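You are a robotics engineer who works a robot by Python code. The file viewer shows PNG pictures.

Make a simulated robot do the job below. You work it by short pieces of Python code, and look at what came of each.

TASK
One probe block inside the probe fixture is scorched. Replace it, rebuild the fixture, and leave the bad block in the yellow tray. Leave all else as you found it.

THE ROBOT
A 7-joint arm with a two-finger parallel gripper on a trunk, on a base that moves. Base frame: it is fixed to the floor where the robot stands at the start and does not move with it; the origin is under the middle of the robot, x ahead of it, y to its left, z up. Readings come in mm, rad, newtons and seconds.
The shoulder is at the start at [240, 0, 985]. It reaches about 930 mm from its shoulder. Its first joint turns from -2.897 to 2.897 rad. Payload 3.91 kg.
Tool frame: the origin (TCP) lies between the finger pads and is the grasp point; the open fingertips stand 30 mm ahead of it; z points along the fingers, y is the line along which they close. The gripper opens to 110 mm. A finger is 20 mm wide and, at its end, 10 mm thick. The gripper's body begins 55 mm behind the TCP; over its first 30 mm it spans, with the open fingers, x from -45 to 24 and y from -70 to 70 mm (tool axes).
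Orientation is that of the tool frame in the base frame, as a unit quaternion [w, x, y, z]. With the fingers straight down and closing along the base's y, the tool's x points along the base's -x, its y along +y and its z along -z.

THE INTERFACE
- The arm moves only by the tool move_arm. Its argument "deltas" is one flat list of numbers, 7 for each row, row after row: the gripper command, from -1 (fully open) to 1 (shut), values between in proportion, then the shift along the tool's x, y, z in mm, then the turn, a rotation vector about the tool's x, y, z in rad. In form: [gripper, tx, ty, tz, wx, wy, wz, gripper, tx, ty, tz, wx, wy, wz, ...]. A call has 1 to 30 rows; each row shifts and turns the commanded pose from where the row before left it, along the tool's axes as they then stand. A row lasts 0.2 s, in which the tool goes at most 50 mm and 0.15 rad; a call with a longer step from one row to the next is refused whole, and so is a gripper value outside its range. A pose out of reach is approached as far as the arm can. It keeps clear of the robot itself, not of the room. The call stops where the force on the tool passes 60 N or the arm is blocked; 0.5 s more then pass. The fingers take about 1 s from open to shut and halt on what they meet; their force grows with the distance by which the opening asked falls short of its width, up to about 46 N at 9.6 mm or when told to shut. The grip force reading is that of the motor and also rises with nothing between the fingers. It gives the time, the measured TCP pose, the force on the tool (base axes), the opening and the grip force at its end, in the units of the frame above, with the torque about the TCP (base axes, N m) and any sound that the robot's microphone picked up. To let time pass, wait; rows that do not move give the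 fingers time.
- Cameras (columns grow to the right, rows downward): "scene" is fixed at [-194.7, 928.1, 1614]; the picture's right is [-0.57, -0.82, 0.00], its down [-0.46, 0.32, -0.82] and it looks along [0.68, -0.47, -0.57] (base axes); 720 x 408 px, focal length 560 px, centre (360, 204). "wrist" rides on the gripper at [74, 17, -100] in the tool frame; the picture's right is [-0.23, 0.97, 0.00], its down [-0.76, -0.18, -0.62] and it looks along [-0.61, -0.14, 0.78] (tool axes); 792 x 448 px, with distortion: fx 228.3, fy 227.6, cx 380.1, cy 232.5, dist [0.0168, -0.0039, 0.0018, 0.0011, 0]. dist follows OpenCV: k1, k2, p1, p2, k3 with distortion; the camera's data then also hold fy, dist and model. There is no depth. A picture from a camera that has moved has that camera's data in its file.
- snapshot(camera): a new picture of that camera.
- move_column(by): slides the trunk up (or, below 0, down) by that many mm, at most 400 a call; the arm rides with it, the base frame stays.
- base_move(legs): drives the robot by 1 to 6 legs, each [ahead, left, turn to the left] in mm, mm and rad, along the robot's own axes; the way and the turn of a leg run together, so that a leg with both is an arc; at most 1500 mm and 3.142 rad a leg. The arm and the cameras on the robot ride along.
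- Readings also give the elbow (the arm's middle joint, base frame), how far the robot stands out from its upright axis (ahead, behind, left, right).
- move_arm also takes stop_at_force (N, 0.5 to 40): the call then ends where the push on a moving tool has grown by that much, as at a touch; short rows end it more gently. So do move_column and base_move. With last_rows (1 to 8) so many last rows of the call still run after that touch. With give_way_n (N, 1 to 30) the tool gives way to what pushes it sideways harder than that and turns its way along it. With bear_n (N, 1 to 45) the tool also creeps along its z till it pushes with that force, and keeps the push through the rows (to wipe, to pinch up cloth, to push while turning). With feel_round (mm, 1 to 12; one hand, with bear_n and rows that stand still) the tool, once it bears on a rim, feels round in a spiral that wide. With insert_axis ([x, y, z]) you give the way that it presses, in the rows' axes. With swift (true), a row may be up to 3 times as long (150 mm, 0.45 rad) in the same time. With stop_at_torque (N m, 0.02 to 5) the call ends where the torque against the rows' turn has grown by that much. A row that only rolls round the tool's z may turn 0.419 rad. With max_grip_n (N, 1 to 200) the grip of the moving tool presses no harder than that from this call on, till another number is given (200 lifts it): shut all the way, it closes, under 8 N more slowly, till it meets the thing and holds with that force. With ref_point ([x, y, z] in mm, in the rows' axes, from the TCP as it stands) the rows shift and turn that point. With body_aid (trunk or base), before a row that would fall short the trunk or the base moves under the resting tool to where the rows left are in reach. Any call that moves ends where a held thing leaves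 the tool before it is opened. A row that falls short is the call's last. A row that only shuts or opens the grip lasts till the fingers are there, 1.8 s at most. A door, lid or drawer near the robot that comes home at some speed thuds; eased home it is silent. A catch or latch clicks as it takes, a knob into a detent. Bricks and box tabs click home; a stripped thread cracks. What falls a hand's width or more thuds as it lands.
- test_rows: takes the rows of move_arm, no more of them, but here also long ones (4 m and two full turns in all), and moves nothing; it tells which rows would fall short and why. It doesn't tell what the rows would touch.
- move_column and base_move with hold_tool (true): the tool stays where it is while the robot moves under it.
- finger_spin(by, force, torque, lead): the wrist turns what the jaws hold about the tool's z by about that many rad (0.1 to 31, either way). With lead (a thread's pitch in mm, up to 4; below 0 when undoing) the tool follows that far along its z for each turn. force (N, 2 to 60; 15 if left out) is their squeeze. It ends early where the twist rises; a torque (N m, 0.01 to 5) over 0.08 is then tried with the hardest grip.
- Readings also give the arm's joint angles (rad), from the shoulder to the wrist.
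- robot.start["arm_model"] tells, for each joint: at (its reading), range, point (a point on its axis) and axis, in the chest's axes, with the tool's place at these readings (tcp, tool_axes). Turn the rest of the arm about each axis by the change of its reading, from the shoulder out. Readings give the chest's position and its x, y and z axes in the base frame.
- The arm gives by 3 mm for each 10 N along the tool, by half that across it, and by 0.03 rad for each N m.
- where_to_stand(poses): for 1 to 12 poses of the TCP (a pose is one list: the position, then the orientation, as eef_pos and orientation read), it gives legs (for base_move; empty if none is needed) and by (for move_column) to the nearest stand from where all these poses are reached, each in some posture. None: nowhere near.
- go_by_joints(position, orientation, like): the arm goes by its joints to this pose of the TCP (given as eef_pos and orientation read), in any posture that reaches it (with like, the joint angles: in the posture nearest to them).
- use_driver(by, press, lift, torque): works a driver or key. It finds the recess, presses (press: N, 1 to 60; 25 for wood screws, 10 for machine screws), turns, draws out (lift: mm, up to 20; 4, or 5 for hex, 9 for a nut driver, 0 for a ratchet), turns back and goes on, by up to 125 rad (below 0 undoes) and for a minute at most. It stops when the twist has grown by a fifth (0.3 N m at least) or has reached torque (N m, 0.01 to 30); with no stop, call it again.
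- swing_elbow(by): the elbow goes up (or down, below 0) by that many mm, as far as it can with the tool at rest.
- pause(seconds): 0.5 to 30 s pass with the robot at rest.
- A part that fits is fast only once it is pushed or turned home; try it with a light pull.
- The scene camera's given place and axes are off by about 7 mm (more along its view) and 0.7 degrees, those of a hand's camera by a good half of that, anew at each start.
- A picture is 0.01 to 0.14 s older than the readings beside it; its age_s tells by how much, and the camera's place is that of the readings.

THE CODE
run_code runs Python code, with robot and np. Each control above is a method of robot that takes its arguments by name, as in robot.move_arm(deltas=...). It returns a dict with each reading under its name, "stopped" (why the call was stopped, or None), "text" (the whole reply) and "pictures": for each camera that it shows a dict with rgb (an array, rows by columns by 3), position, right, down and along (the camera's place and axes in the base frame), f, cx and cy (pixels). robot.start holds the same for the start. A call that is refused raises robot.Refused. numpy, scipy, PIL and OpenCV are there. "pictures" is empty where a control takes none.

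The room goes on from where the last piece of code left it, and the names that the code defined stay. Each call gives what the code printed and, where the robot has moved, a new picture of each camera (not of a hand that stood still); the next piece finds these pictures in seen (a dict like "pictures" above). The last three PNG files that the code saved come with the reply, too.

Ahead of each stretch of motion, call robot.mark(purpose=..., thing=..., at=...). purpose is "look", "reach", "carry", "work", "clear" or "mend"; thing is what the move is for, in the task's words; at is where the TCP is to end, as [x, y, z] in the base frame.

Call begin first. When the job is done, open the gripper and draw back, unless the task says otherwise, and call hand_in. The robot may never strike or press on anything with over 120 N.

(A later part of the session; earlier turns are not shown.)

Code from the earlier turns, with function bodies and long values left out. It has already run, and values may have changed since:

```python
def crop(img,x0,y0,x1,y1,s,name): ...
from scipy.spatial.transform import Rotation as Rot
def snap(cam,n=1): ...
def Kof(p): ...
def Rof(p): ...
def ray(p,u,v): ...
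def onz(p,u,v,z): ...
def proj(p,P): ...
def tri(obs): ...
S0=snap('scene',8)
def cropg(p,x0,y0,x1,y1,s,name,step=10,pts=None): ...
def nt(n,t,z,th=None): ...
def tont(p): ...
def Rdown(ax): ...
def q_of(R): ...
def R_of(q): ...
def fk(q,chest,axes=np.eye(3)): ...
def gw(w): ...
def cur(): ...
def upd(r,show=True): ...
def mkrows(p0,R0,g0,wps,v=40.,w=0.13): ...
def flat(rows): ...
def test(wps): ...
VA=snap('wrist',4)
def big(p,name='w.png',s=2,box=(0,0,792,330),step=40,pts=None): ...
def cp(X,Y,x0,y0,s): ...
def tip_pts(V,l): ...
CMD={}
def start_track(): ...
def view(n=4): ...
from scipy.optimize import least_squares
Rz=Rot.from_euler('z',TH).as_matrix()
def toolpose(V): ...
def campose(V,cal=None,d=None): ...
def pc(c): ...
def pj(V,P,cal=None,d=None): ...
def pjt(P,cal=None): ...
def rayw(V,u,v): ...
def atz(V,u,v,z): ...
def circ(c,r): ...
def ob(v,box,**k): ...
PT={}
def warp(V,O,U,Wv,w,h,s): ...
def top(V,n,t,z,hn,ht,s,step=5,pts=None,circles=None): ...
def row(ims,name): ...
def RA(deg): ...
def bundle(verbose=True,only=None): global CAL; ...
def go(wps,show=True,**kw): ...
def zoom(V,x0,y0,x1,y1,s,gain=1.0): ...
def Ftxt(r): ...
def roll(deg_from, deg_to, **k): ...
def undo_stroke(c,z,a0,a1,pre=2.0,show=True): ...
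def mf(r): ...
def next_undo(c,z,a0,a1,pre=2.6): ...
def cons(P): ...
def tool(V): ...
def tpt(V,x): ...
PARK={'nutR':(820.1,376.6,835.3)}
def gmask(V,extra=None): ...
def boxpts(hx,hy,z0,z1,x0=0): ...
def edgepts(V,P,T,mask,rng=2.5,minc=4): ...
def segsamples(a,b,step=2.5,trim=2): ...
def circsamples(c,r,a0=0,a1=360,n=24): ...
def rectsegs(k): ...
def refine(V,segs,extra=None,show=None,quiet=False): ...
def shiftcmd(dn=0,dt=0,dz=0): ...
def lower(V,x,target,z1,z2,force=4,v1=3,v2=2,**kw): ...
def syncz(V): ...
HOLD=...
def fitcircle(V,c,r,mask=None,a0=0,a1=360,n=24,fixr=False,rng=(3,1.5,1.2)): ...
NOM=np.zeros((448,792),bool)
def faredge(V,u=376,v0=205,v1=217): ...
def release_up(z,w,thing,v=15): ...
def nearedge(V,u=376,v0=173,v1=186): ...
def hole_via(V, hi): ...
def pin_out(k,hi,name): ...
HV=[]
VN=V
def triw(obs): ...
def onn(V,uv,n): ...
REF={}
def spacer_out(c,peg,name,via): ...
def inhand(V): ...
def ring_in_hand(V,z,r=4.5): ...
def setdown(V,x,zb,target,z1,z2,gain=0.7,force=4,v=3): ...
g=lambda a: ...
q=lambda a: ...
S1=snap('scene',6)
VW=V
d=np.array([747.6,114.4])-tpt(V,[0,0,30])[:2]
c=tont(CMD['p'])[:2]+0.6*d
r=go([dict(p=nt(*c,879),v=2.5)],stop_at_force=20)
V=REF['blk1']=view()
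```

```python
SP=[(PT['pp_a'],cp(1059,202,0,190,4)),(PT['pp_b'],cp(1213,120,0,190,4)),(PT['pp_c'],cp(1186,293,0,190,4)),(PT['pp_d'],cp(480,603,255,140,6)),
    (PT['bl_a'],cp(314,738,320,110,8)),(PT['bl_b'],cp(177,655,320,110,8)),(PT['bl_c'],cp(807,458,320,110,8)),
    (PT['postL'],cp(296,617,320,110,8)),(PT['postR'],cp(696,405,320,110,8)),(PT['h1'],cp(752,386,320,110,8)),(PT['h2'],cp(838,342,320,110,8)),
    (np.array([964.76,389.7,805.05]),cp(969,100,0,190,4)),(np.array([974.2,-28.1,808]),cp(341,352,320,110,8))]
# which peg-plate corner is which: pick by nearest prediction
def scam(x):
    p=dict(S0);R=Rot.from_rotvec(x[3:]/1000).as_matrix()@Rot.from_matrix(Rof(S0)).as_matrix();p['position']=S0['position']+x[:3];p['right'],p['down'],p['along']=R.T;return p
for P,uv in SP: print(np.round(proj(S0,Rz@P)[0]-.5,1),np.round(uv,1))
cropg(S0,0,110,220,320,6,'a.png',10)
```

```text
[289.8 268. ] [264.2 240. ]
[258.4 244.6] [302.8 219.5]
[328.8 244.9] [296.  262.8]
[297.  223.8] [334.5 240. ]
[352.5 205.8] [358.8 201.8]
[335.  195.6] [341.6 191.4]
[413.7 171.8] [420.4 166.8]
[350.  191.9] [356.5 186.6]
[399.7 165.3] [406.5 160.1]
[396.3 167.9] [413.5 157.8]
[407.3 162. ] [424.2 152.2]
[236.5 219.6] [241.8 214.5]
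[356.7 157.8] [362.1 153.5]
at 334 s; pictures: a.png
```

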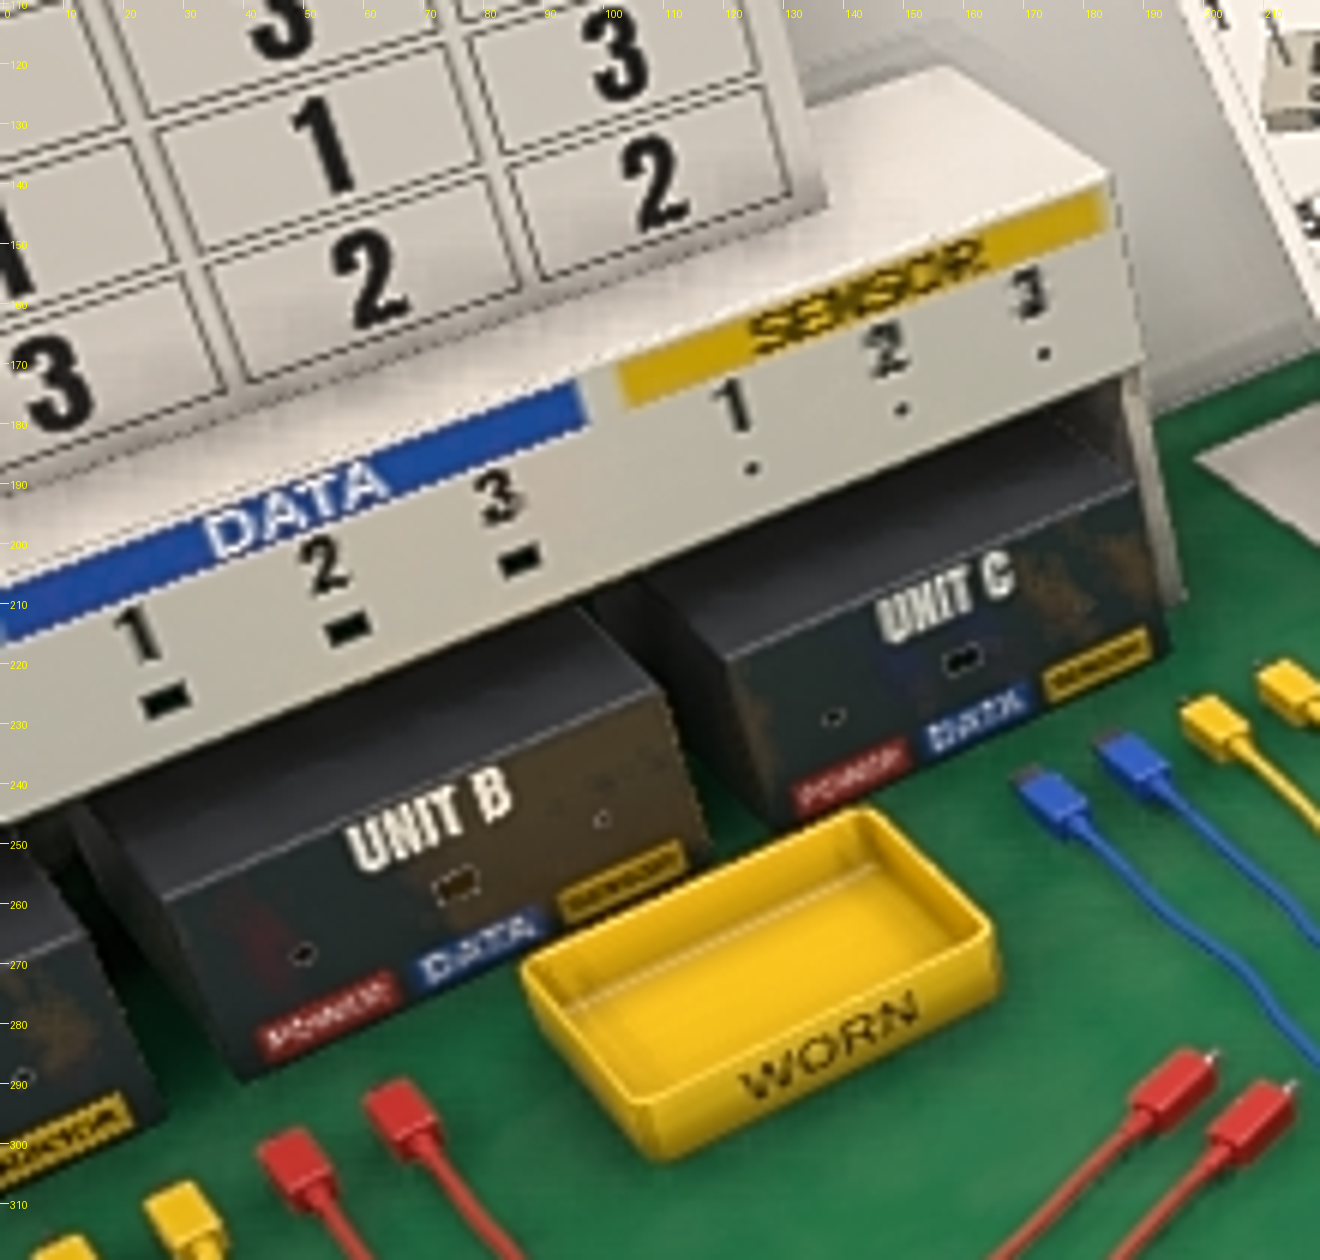

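```python
SP[0]=(PT['pp_a'],cp(1186,293,0,190,4));SP[1]=(PT['pp_b'],cp(1059,202,0,190,4));SP[2]=(PT['pp_c'],cp(480,603,255,140,6));SP[3]=(PT['pp_d'],cp(1213,120,0,190,4))
SP[9]=(PT['h2'],SP[9][1]);SP[10]=(PT['h3'],SP[10][1])
f=lambda x:np.r_[np.concatenate([(proj(scam(x),Rz@P)[0]-.5-uv)/.4 for P,uv in SP]),x[:3]/8,x[3:]/12]
s=least_squares(f,np.zeros(6),loss='soft_l1');print(s.x.round(1),(f(s.x)[:-6]*.4).round(1));SC=scam(s.x)
def sz(uv,z): return tont(onz(SC,uv[0]+.5,uv[1]+.5,z))
def sn(uv,n):
    o,r=ray(SC,uv[0]+.5,uv[1]+.5);o=tont(o);r=tont(r);return o+r*(n-o[0])/r[0]
k=lambda X,Y:cp(X,Y,0,110,6)
a=sz(k(658,1166),800);print('tray foot',a,sn(k(641,1108),a[0]));h=sn(k(641,1108),a[0])[2]
for q in((518,962),(866,802),(998,925),(641,1108)): print(sz(k(*q),h).round())
u=sz(k(244,1083),800);print('unit',u,sz(k(1170,655),800),sn(k(163,898),u[0]))
s_=sz(k(1186,600),800);print('shelf',s_,sn(k(1110,172),s_[0]),sn(k(1141,362),s_[0]))
```

```text
[  6.6   5.9 -12.6   1.5   0.8   5.3] [-0.2  0.4 -0.1 -0.2  0.4  0.2  0.  -0.4  0.2 -0.9 -0.3 -0.7 -0.   0.4
 -0.1  0.3 -0.2  0.4 -0.  -0.1 -0.1 -0.3  0.3  0.2  0.3 -0. ]
tray foot [898.85901027 751.73599864 800.        ] [898.85901027 750.76246064 825.79537096]
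[999. 751. 826.]
[999. 622. 826.]
[902. 621. 826.]
[899. 751. 826.]
unit [1036.54354993  837.08684604  800.        ] [1037.42832508  478.58345102  800.        ] [1036.54354993  836.99131586  882.76025329]
shelf [1067.17434546  453.76779994  800.        ] [1067.17434546  449.6848094   997.63782994] [1067.17434546  452.535539    914.3555583 ]
at 334 s; pictures: none, as the robot has not moved
```

```python
robot.mark(purpose='carry',thing='scorched probe block to the yellow tray',at=list(nt(946,664,842)))
c=tont(CMD['p'])
wps=[dict(p=nt(c[0],c[1],900),v=21),dict(p=nt(790,140,935),v=35),dict(p=nt(850,330,940),v=48),dict(p=nt(930,620,925),v=48),dict(p=nt(946,664,895),v=30),dict(p=nt(946,664,875),v=20)]
test(wps+[dict(p=nt(946,664,840))])
go(wps)
V=view(2);big(V,pts=pj(V,[[999,751,826],[999,622,826],[902,621,826],[899,751,826]]))
```

```text
every row is in reach
t 338.3 nt [944.61 663.84 876.8 ] tilt [4.1 1.8] az 90.26 F [-0.3, 0.1, 0.0] T [0.01, -0.01, -0.02] w 34.7 gf 36.5 stop None {}
   err [-1.39 -0.16  1.8 ] [ 1.1 -4.3 -0.8] q [-0.48, 1.792, -1.728, 0.86, -1.304, 1.597, -0.412]
at 338 s; pictures: scene, wrist, w.png
```

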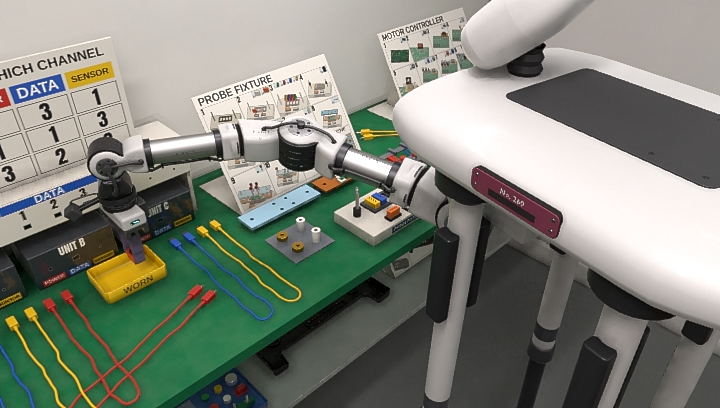

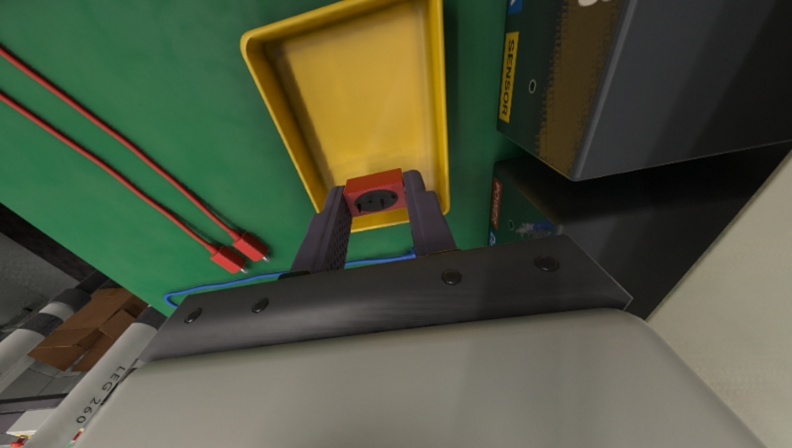

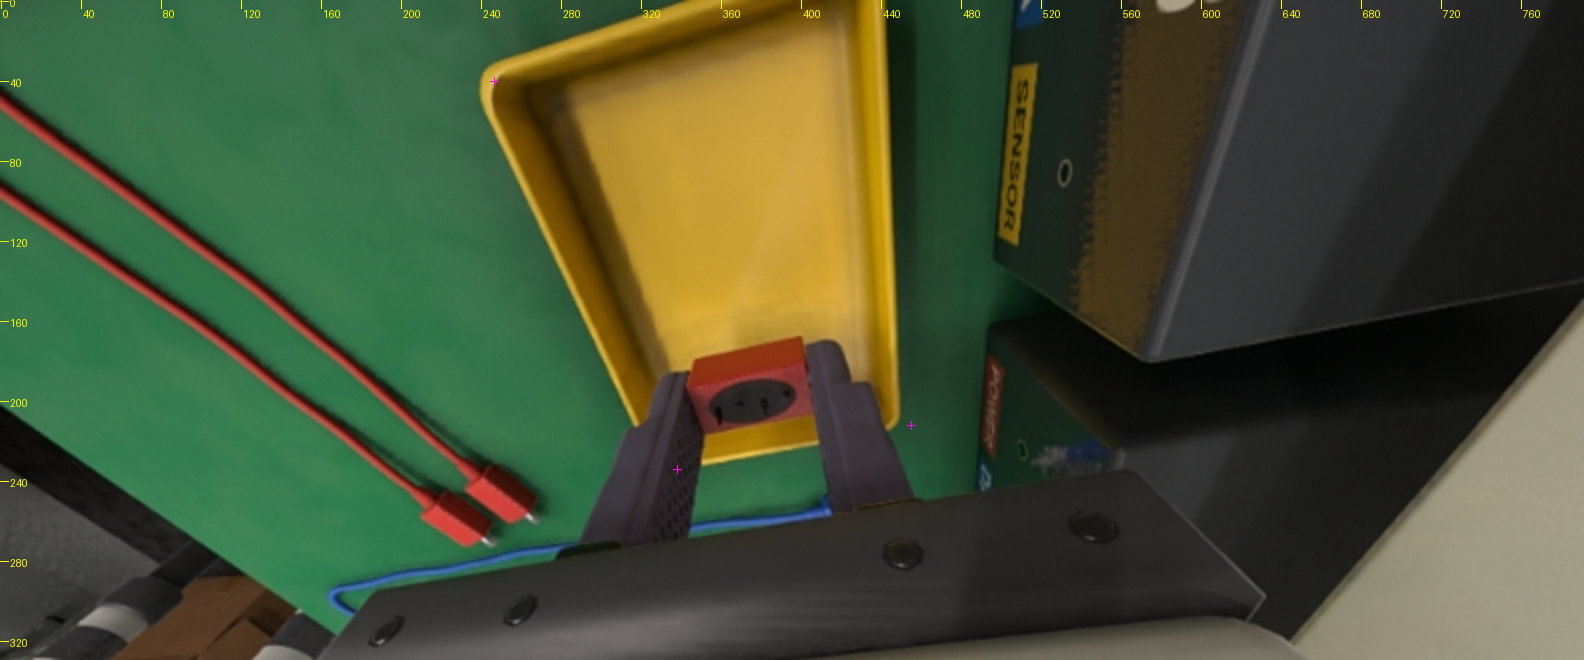

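```python
r=go([dict(p=nt(945.5,664,852),v=12)],show=False)
r=go([dict(p=nt(945.5,664,836),v=3.5)],stop_at_force=4)
V=view(2);print(tool(V)[0]);syncz(V)
W=inhand(VA)
def onx(uv,x=10):
    o,r=rayw(W,*uv);X=o+r*(x-o[1])/r[1];return np.array([X[0]-55,-X[2]]).round(1)
for q in((1108,75),(1150,60),(1190,72),(1253,137),(1305,135),(1380,210),(1555,355)): print(q,onx(cp(*q,190,140,4)))
ims=[]
for U in (VN,HV[1],HV[0]):
    refine(U,HOLD[:2]+[HOLD[3]]+rectsegs('r4'),boxpts(9,9,18,66))
    ims.append(top(U,872,-58,818.4,45,24,9,step=5,pts=[PT['sp_'+k] for k in 'abcd']))
row(ims,'a.png')
```

```text
t 340.8 nt [944.85 664.1  842.2 ] tilt [ 1.5 -1.3] az 90.26 F [0.5, -0.8, 0.9] T [0.0, 0.0, 0.01] w 34.7 gf 36.2 stop stopped in row 5: the force on the tool changed by as much as was asked; the commanded pose now lies on the row's line, as far along as the tool got {}
   err [-0.65  0.1   0.  ] [-1.5 -1.3 -0.8] q [-0.471, 1.749, -1.745, 0.888, -1.325, 1.548, -0.396]
[944.83978823 663.72111369 841.58766761]
(1108, 75) [ 0.7 29.4]
(1150, 60) [ 7.1 31.3]
(1190, 72) [10.2 24.6]
(1253, 137) [10.   3.4]
(1305, 135) [14.9  1.4]
(1380, 210) [ 14.3 -16.5]
(1555, 355) [ 15.2 -41. ]
refine d [ 0.92 -0.33  0.16  0.04 -0.02  0.39] n [8, 4, 5, 17, 3, 19, 3] res [-0.1, -0.0, 0.2, -0.4, -0.0, -0.1, -0.2] tool [834.35 -42.63 868.94]
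refine d [ 0.86 -0.55 -0.33 -0.02  0.05  0.86] n [22, 10, 13, 19, 3, 19, 3] res [-0.3, -0.0, 0.2, -0.2, 0.0, -0.0, -0.1] tool [834.65 -42.49 907.18]
refine d [ 1.04 -0.9  -0.16 -0.02 -0.05  0.2 ] n [40, 28, 13] res [-0.2, 0.1, 0.0] tool [833.81 -88.86 904.63]
at 341 s; pictures: scene, wrist, a.png
```

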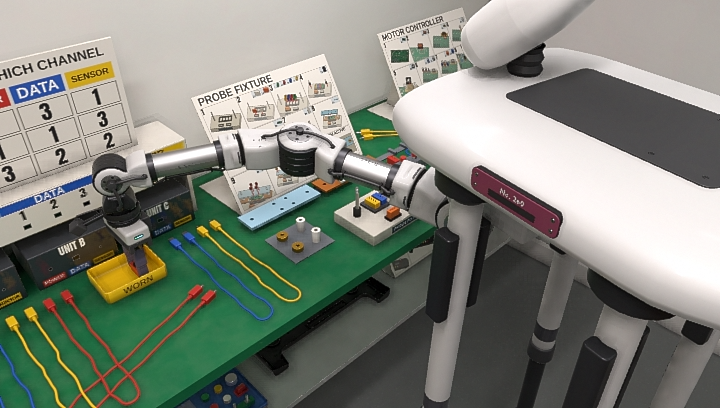

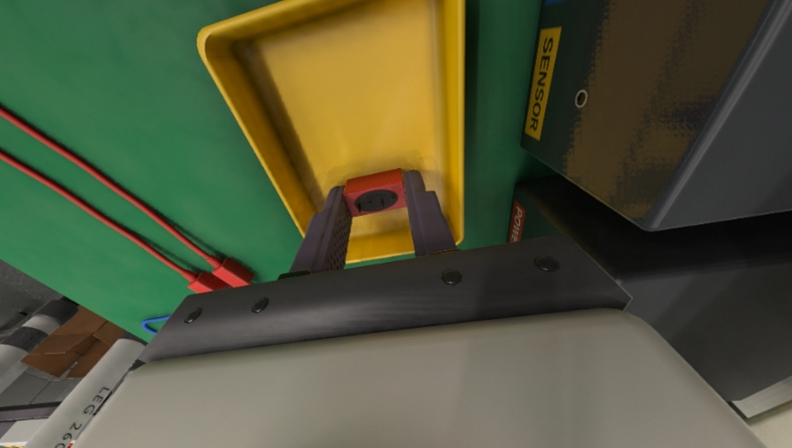

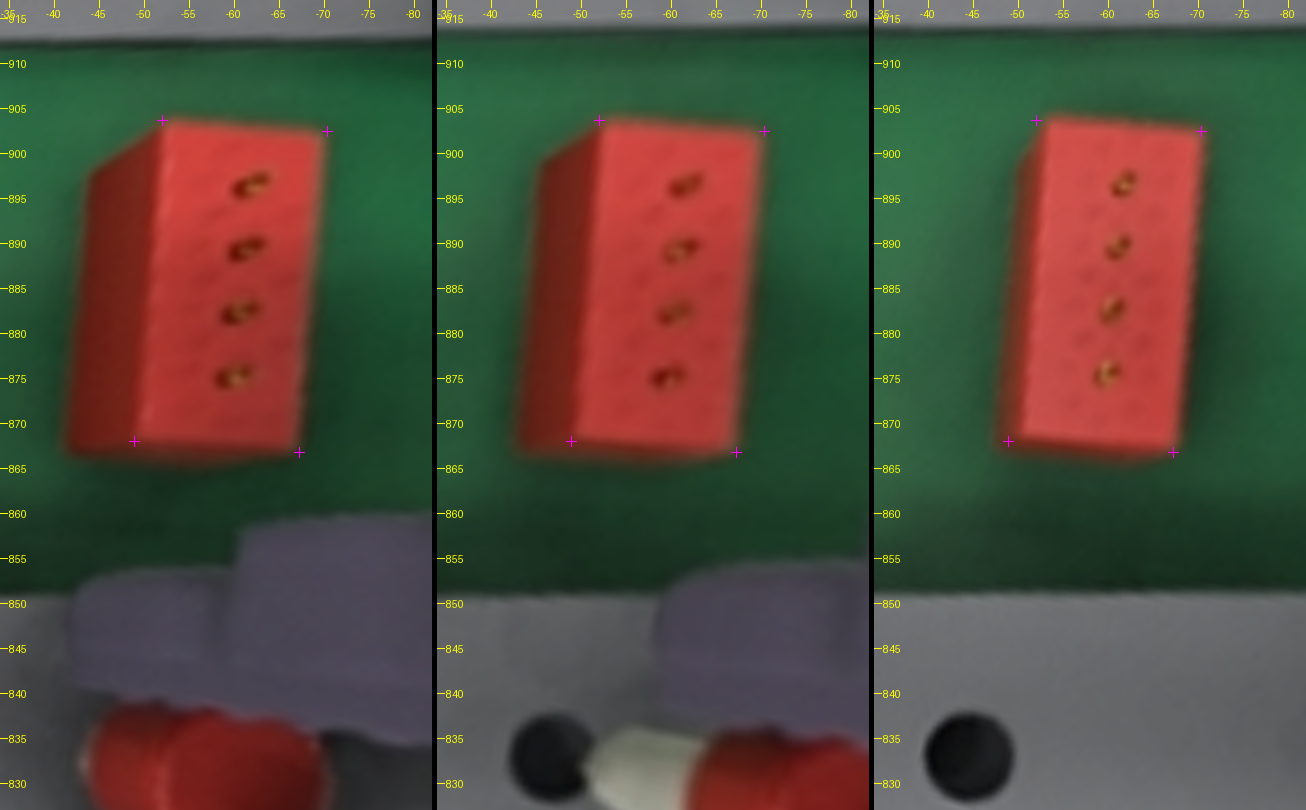

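```python
release_up(880,46,'scorched probe block',v=20)
robot.mark(purpose='reach',thing='spare red probe block',at=list(nt(885,-59.5,840)))
go([dict(p=nt(930,620,920),v=40),dict(p=nt(870,330,935),v=49,g=gw(43)),dict(p=nt(880,-20,915),R=RA(85.3),v=49),dict(p=nt(885,-59.5,890),v=25),dict(p=nt(885,-59.5,862),v=10)])
V=view();VX=V
top(V,878,-58,818.4,40,30,12,step=5,pts=[PT['sp_'+k] for k in 'abcd']+[tpt(V,[0,0,43])]).save('a.png');print(tool(V)[0])
```

```text
t 347.3 nt [885.67 -60.77 859.2 ] tilt [-1.6  4.2] az 85.38 F [0.1, 0.7, -0.5] T [-0.03, 0.03, -0.01] w 42.8 gf 0.1 stop None {}
   err [ 0.67 -1.27 -2.8 ] [4.4 0.9 1.4] q [1.262, 1.689, -1.47, 1.742, -1.433, 1.648, -1.164]
[885.26305484 -61.09907743 859.65874543]
at 347 s; pictures: scene, wrist, a.png
```

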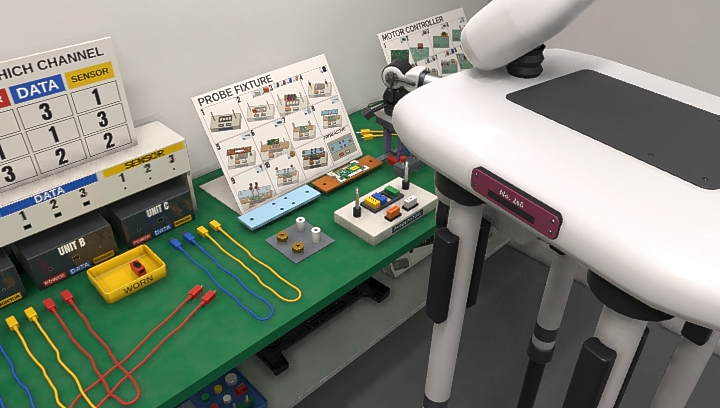

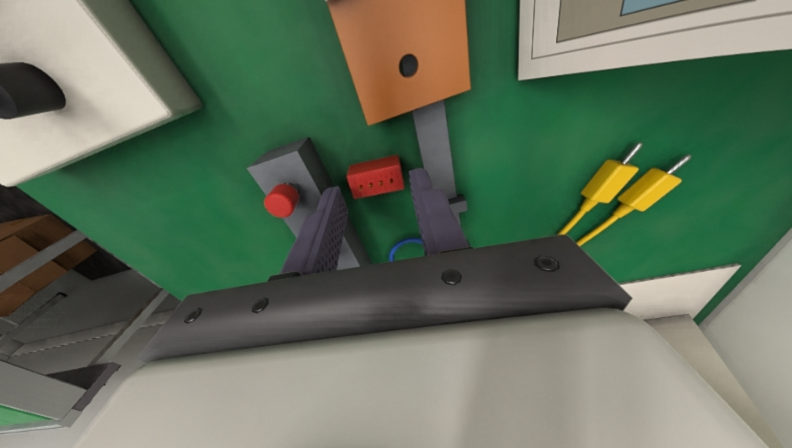

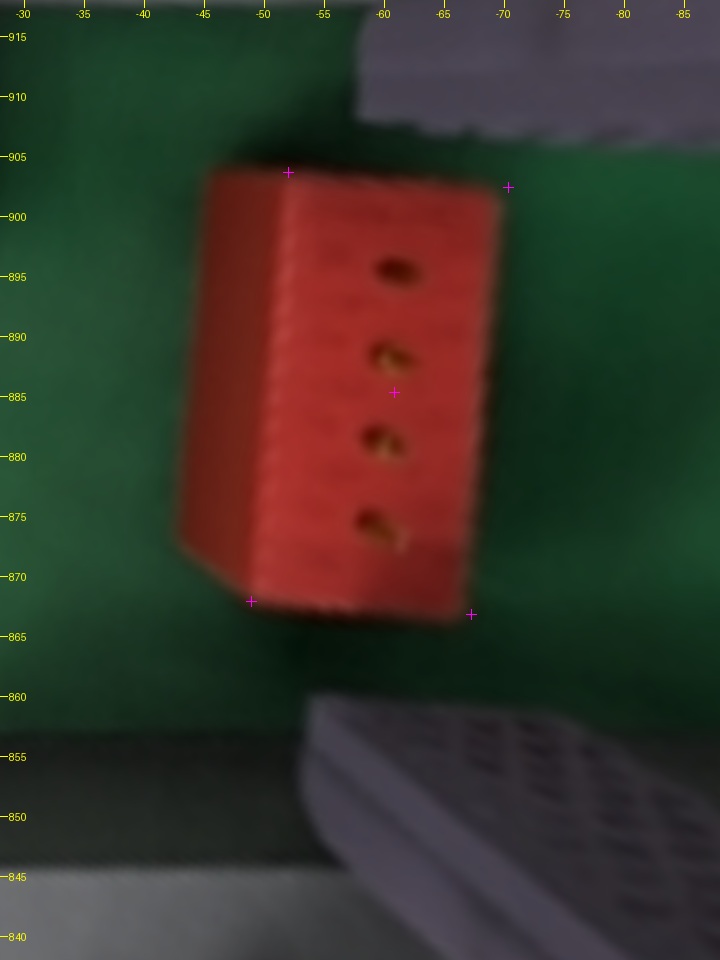

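```python
shiftcmd(0,0,-2.2)
CMD['R']=Rot.from_rotvec(Rz@np.array([2.5,-1,1.5])/1000).as_matrix()@CMD['R']
c=tont(CMD['p'])[:2]+np.array([-0.1,1.2])
r=go([dict(p=nt(*c,851),R=RA(85.3),v=9),dict(p=nt(*c,839.8),v=6)],stop_at_force=5);assert not r['stopped']
r=go([dict(g=1)],max_grip_n=35)
V=REF['sp0']=view(2);print(tool(V)[0])
robot.mark(purpose='carry',thing='spare red probe block into the fixture',at=list(nt(747.4,114.4,868)))
go([dict(p=nt(*c,875),v=18),dict(p=nt(860,10,905),R=RA(87),v=38),dict(p=nt(775,108,915),R=RA(90.4),v=40),dict(p=nt(747.4,114.4,905),v=15),dict(p=nt(747.4,114.4,889),v=8)])
V=view();VY=V;cropg(V,290,60,460,260,6,'a.png',10)
```

```text
t 348.5 nt [885.7  -58.75 840.4 ] tilt [-2.8 -0.1] az 85.22 F [0.2, -0.3, -0.5] T [0.02, -0.02, 0.01] w 42.8 gf 0.1 stop None {}
   err [ 0.8  -0.45  0.6 ] [ 0.3  2.8 -1.4] q [1.26, 1.669, -1.501, 1.756, -1.461, 1.623, -1.148]
t 349.5 nt [885.62 -58.63 840.4 ] tilt [-2.8 -0.1] az 85.22 F [-0.6, -0.2, 0.3] T [0.01, -0.03, 0.0] w 35.0 gf 30.7 stop None {}
   err [ 0.72 -0.33  0.6 ] [ 0.3  2.8 -1.4] q [1.26, 1.667, -1.501, 1.756, -1.461, 1.623, -1.148]
   >> {'mean force: [-0.1, 0.19, 0.19]'}
[885.48763004 -58.08258856 840.24089681]
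t 352.8 nt [748.04 115.68 889.5 ] tilt [-1.3 -1.5] az 90.26 F [-0.1, -1.3, -0.2] T [0.02, -0.02, 0.01] w 35.0 gf 30.7 stop None {}
   err [0.64 1.28 0.5 ] [-1.3  1.5 -2.5] q [1.356, 1.766, -1.285, 2.384, -1.23, 1.621, -0.674]
at 353 s; pictures: scene, wrist, a.png
```

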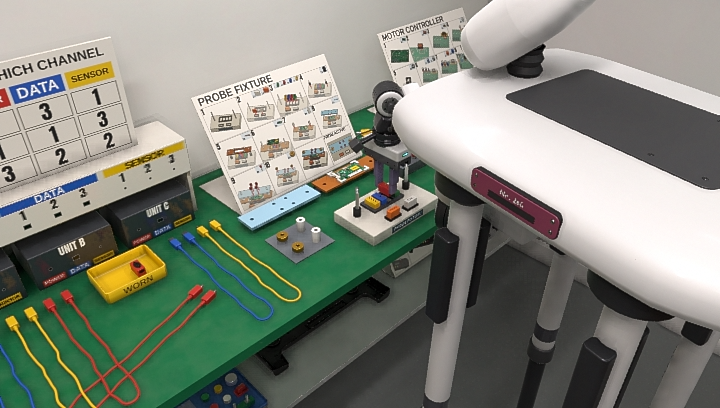

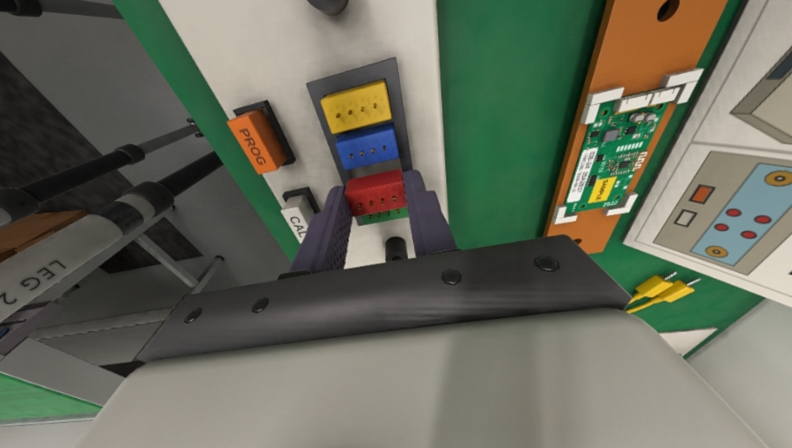

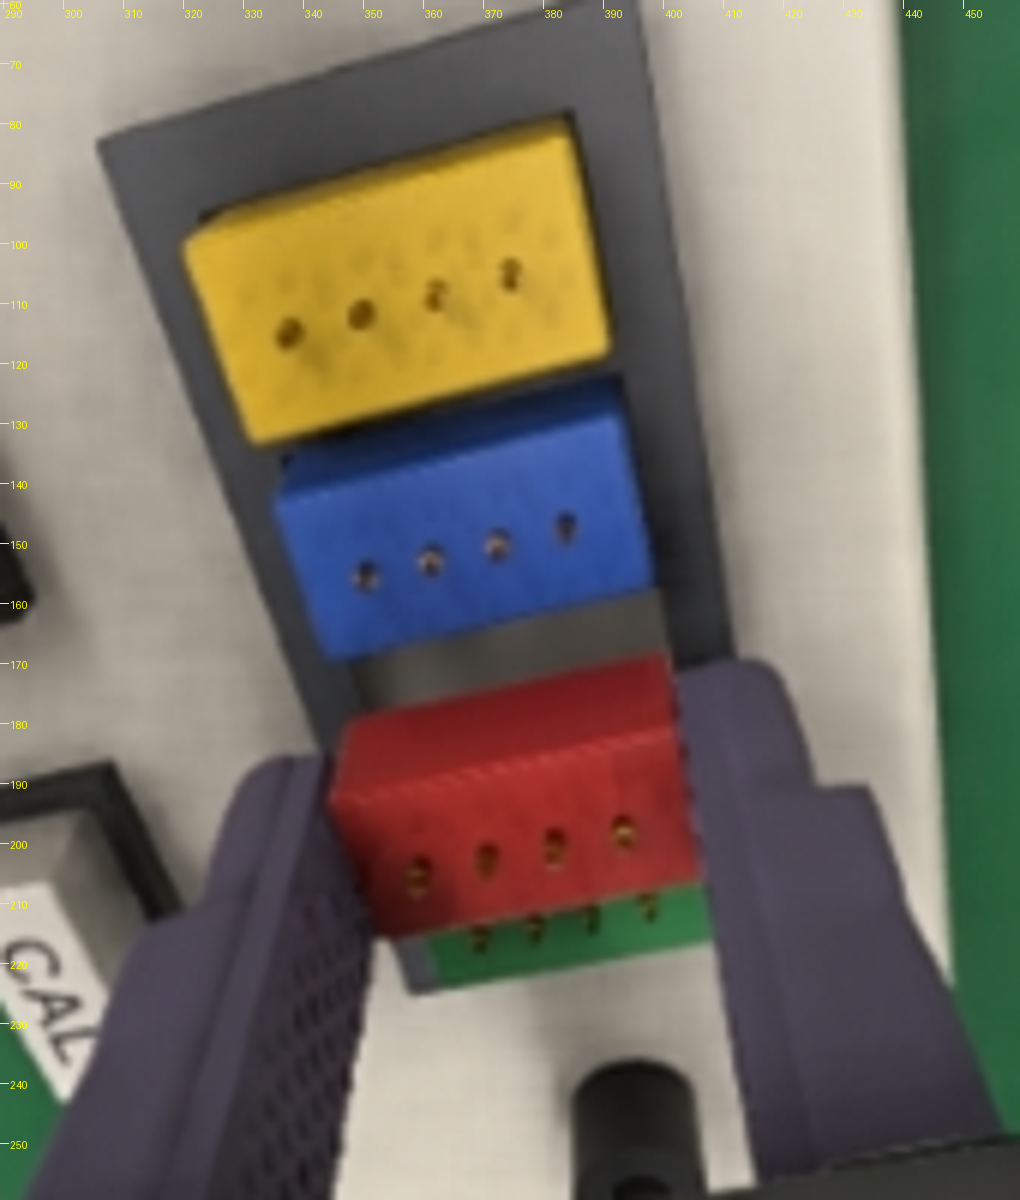

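```python
def rect_pts(x,z):
    cn,ct,yaw,L,W=x;u=np.array([np.cos(yaw),np.sin(yaw),0]);v=np.array([-np.sin(yaw),np.cos(yaw),0]);c=np.array([cn,ct,z])
    return dict(a=c-u*L/2+v*W/2,b=c+u*L/2+v*W/2,c=c-u*L/2-v*W/2,d=c+u*L/2-v*W/2)
def rect_segs(x,z,edges=('ab','bd','dc','ca'),step=1.5):
    P=rect_pts(x,z);return [segsamples(P[e[0]],P[e[1]],step,1.5) for e in edges]
def fitrect(V,x,z,edges=('ab','bd','dc','ca'),mask=None,sizew=0.5,rngs=(2.5,1.5,1.2)):
    x=np.array(x,float);x0=x.copy();m=gmask(V) if mask is None else mask
    for g in rngs:
        D=[]
        for e,(P,T) in zip(edges,rect_segs(x,z,edges)):
            q,nn,ok=edgepts(V,P,T,m,g)
            if ok.sum()>2: D.append((e,np.array([atz(V,u,v,z) for u,v in q[ok]])))
        def res(y):
            r=[];u=np.array([np.cos(y[2]),np.sin(y[2])]);v=np.array([-u[1],u[0]])
            for e,X in D:
                d=X[:,:2]-y[:2];r.append({'ab':d@v-y[4]/2,'dc':d@v+y[4]/2,'bd':d@u-y[3]/2,'ca':d@u+y[3]/2}[e])
            return np.r_[np.concatenate(r),(y[3:]-x0[3:])*sizew,(y[:2]-x0[:2])*1e-3]
        x=least_squares(res,x,loss='soft_l1',f_scale=.15).x
    return x
ZB=846.7;BL={}
for k,t in(('y',161.4),('b',137.8),('r',114.3),('g',91)):
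    BL[k]=fitrect(VW,[747.6,t,0.005,36.6,18.3],ZB,mask=NOM);print(k,BL[k].round(3))
FR=fitrect(VW,[747.4,126.3,0.005,52,105],835,('ab','bd','ca'));print(FR.round(2))
BSEG=rect_segs(BL['y'],ZB)+rect_segs(BL['b'],ZB)+rect_segs(FR,835,('ab','bd','ca'))
BBOX=boxpts(10.5,19,18,41)
for nm in('blk0','blk1'):
    U=REF[nm];refine(U,BSEG,BBOX);h=fitrect(inhand(U),[0,0,0,36.6,18.3],-20.2,('ab','dc','ca'),mask=NOM,sizew=3);print(nm,h.round(3),tpt(U,[h[1],h[0],38.6]).round(2))
refine(VY,BSEG,BBOX,'a.png');h=fitrect(inhand(VY),[0,-1,0,36.6,18.3],-21.8,('ab','dc','ca'),mask=NOM,sizew=3);print(h.round(3),tpt(VY,[h[1],h[0],40.2]).round(2))
R_=tool(VY)[1];print('yaw',np.arctan2(R_[1,1],R_[0,1]))
```

```text
y [7.47317e+02 1.61286e+02 5.00000e-03 3.64430e+01 1.81930e+01]
b [7.47463e+02 1.37665e+02 9.00000e-03 3.64560e+01 1.79500e+01]
r [7.47534e+02 1.14264e+02 1.00000e-02 3.64800e+01 1.82420e+01]
g [7.47757e+02 9.09910e+01 9.00000e-03 3.61350e+01 1.79160e+01]
[7.4778e+02 1.2663e+02 1.0000e-02 5.2560e+01 1.0500e+02]
refine d [ 1.03 -0.5   0.22  0.   -0.02 -0.02] n [23, 11, 23, 11, 23, 7, 8, 34, 34, 35] res [-0.1, 0.1, 0.0, -0.0, 0.1, 0.1, 0.0, 0.0, -0.0, -0.0] tool [747.38 114.22 867.18]
blk0 [2.2900e-01 2.4700e-01 5.0000e-03 3.6600e+01 1.8332e+01] [747.69 114.42 828.58]
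refine d [ 0.52  0.06  0.17  0.04 -0.04 -0.  ] n [23, 11, 23, 11, 23, 10, 10, 34, 38, 38] res [0.0, -0.0, -0.0, -0.0, -0.0, 0.1, 0.0, -0.1, -0.1, -0.0] tool [748.23 113.69 878.41]
blk1 [2.1000e-01 3.4100e-01 2.0000e-03 3.6600e+01 1.8563e+01] [748.52 114.04 839.81]
refine d [ 0.43 -0.29  1.66 -0.03 -0.05 -0.  ] n [23, 11, 23, 11, 23, 10, 23, 10, 34, 40, 40] res [-0.1, 0.0, 0.0, 0.0, -0.1, 0.2, -0.4, 0.0, -0.0, -0.0, 0.0] tool [748.13 114.84 890.23]
[ 4.5500e-01 -5.1100e-01 -6.0000e-03  3.6600e+01  1.8298e+01] [748.58 114.26 850.03]
yaw 0.004768260197878179
at 353 s; pictures: a.png
```

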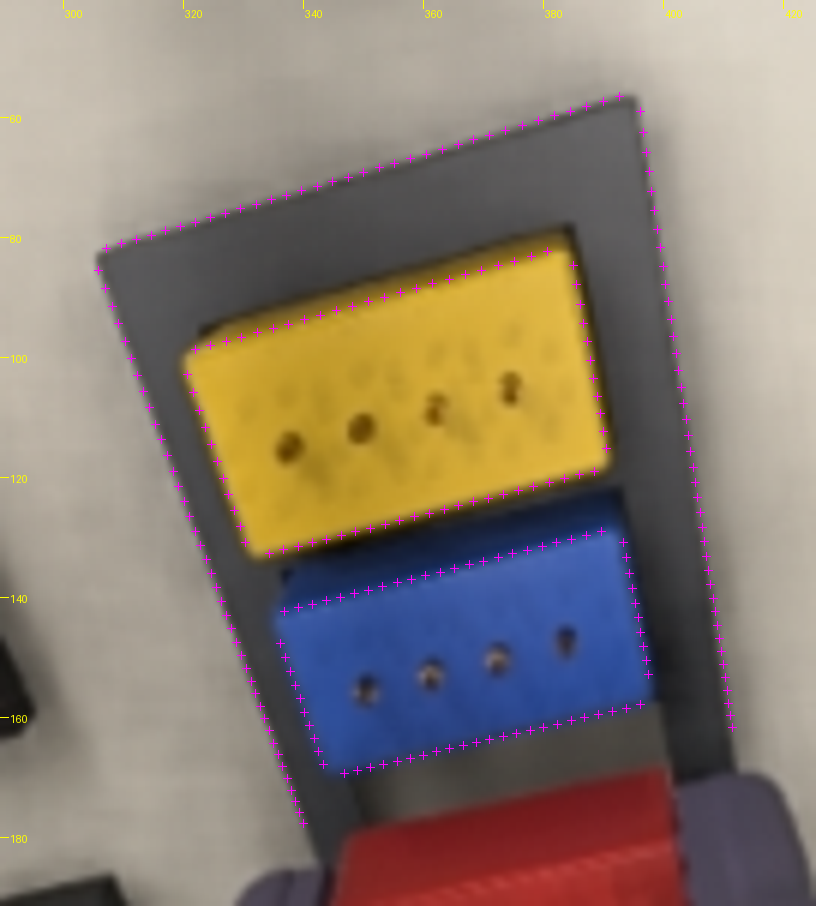

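```python
XH=np.array([-0.55,0.1]);SLOT=np.array([747.55,114.3])
c=tont(CMD['p'])[:2]+np.array([-0.55,0.0])
r=go([dict(p=nt(*c,878),R=RA(90.6),v=5.5)])
V=view();refine(V,BSEG,BBOX);d=SLOT-tpt(V,[*XH,40.2])[:2];print(d)
assert np.abs(d).max()<1.5
c=c+0.7*d
robot.mark(purpose='work',thing='spare red probe block into the fixture',at=list(nt(*c,868)))
r=go([dict(p=nt(*c,877),v=1.5),dict(p=nt(*c,864),v=1.6)],stop_at_force=6)
V=view();refine(V,BSEG,BBOX);print(tpt(V,[*XH,21.8]));cropg(V,290,90,460,270,6,'a.png',10)
```

```text
t 353.6 nt [746.62 115.1  878.7 ] tilt [-1.3 -1.5] az 90.26 F [-0.3, 0.7, 0.0] T [0.03, 0.02, -0.02] w 35.0 gf 30.6 stop None {}
   err [-0.23  0.7   0.7 ] [-1.3  1.5 -6. ] q [1.36, 1.754, -1.314, 2.4, -1.258, 1.607, -0.67]
refine d [ 0.88 -0.25  0.56 -0.   -0.02 -0.02] n [22, 11, 23, 11, 23, 10, 9, 34, 37, 39] res [-0.1, -0.1, -0.1, -0.0, 0.0, 0.0, -0.0, 0.0, -0.0, -0.0] tool [747.2  114.51 878.31]
[0.3100642  0.41388096]
t 354.9 nt [747.05 114.63 876.7 ] tilt [-1.3 -1.5] az 90.26 F [-0.6, -0.2, 0.3] T [-0.08, 0.01, 0.01] w 35.0 gf 30.8 stop stopped in row 4: the force on the tool changed by as much as was asked; the commanded pose now lies on the row's line, as far along as the tool got {}
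   err [-0.01 -0.06  0.  ] [-1.3  1.5 -6. ] q [1.36, 1.752, -1.318, 2.398, -1.264, 1.606, -0.672]
refine d [ 0.58 -0.35  0.13 -0.01 -0.03  0.01] n [23, 11, 23, 11, 23, 10, 9, 34, 37, 37] res [-0.1, -0.0, 0.0, -0.0, 0.0, 0.1, 0.0, -0.0, -0.1, -0.0] tool [747.56 114.11 877.  ]
[747.65219302 113.54676076 855.20043468]
at 355 s; pictures: scene, wrist, a.png
```

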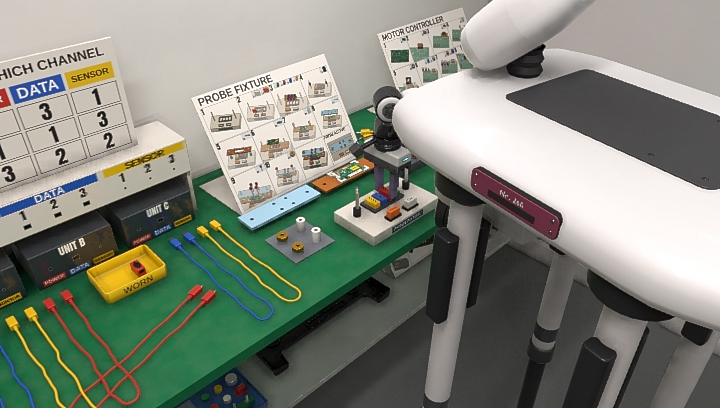

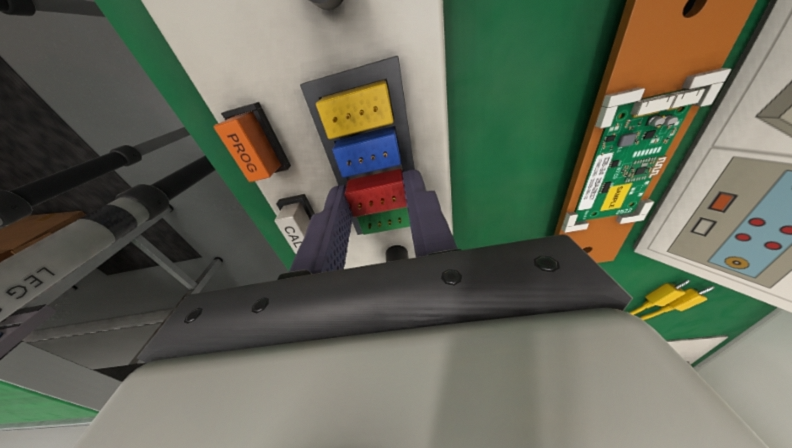

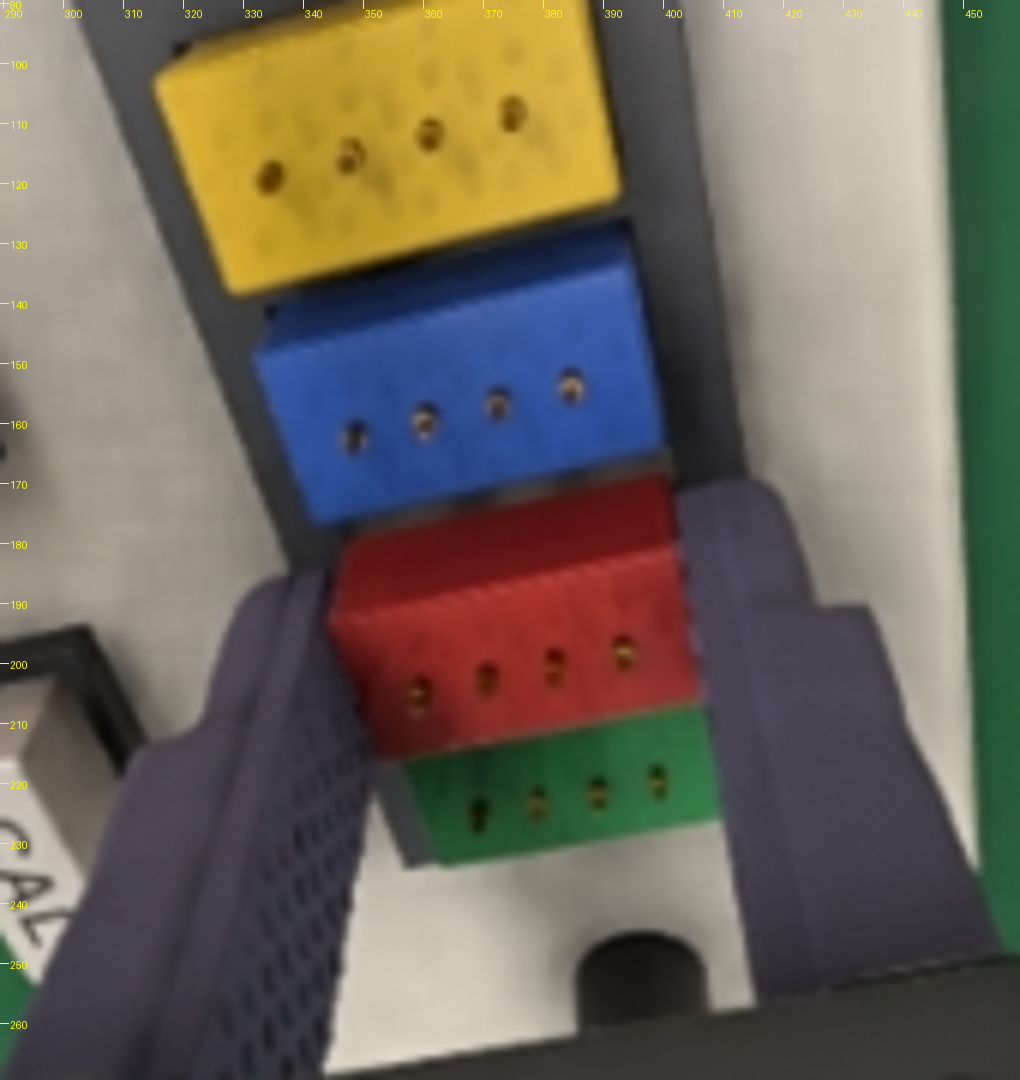

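```python
c=tont(CMD['p']);c2=c[:2]+np.array([-0.1,0.9])
r=go([dict(p=nt(*c2,c[2]+0.8),n=2)])
V=view();refine(V,BSEG,BBOX);d=SLOT-tpt(V,[*XH,40.2])[:2];print(d)
if np.abs(d).max()<0.6:
    r=go([dict(p=nt(*(c2+0.5*d),864),v=1.6)],stop_at_force=8)
    V=view();refine(V,BSEG,BBOX);print(tpt(V,[*XH,21.8]));cropg(V,290,90,460,270,6,'a.png',10)
```

```text
t 355.5 nt [748.81 114.84 879.  ] tilt [-1.3 -1.5] az 90.26 F [-0.4, 0.6, -1.5] T [-0.01, 0.05, 0.01] w 35.0 gf 30.4 stop None {}
   err [ 1.84 -0.75  1.5 ] [-1.3  1.5 -6. ] q [1.356, 1.754, -1.316, 2.396, -1.26, 1.607, -0.67]
refine d [ 0.46 -0.22 -0.63 -0.06 -0.05  0.01] n [23, 11, 23, 11, 23, 10, 9, 34, 37, 37] res [-0.1, 0.0, 0.0, 0.0, -0.0, 0.2, 0.1, 0.1, -0.1, 0.0] tool [748.27 114.83 878.07]
[-0.81635496  0.08306177]
at 356 s; pictures: scene, wrist
```

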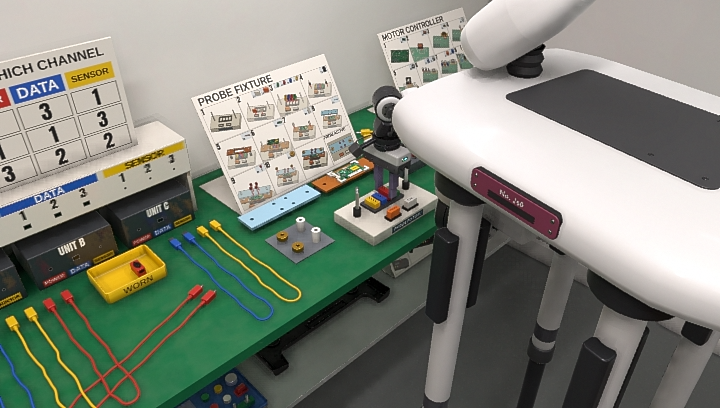

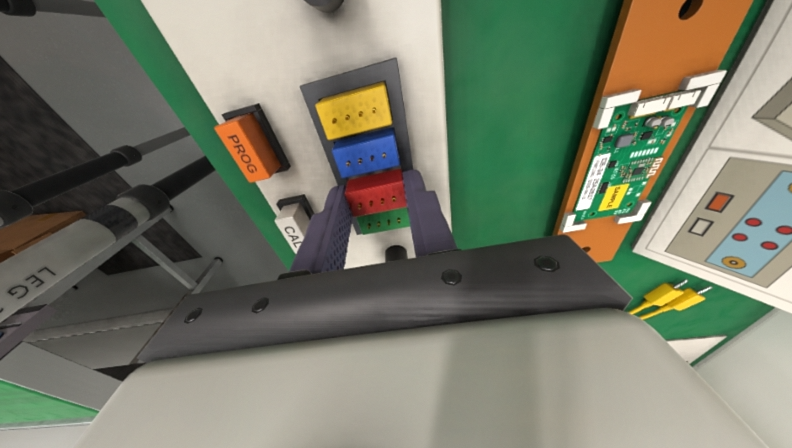

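```python
r=go([dict(p=nt(*(c2+np.array([-0.1,0.2])),864),v=1.5)],stop_at_force=8)
V=view();refine(V,BSEG,BBOX);print(tpt(V,[*XH,21.8]));cropg(V,290,90,460,270,6,'a.png',10)
```

```text
t 358.0 nt [747.3  116.11 870.  ] tilt [-1.3 -1.5] az 90.26 F [0.1, 0.5, 0.8] T [0.02, -0.01, 0.0] w 35.0 gf 30.7 stop stopped in row 10: the force on the tool changed by as much as was asked; the commanded pose now lies on the row's line, as far along as the tool got {}
   err [0.39 0.41 0.  ] [-1.3  1.5 -6. ] q [1.356, 1.745, -1.337, 2.405, -1.281, 1.597, -0.665]
refine d [ 0.06 -0.11 -0.13 -0.06 -0.02 -0.  ] n [23, 11, 23, 11, 23, 7, 8, 34, 34, 36] res [-0.2, -0.0, 0.1, 0.0, 0.0, 0.2, 0.0, 0.1, -0.1, -0.0] tool [747.7  115.54 870.01]
[747.78125437 114.97008357 848.20574684]
at 358 s; pictures: scene, wrist, a.png
```

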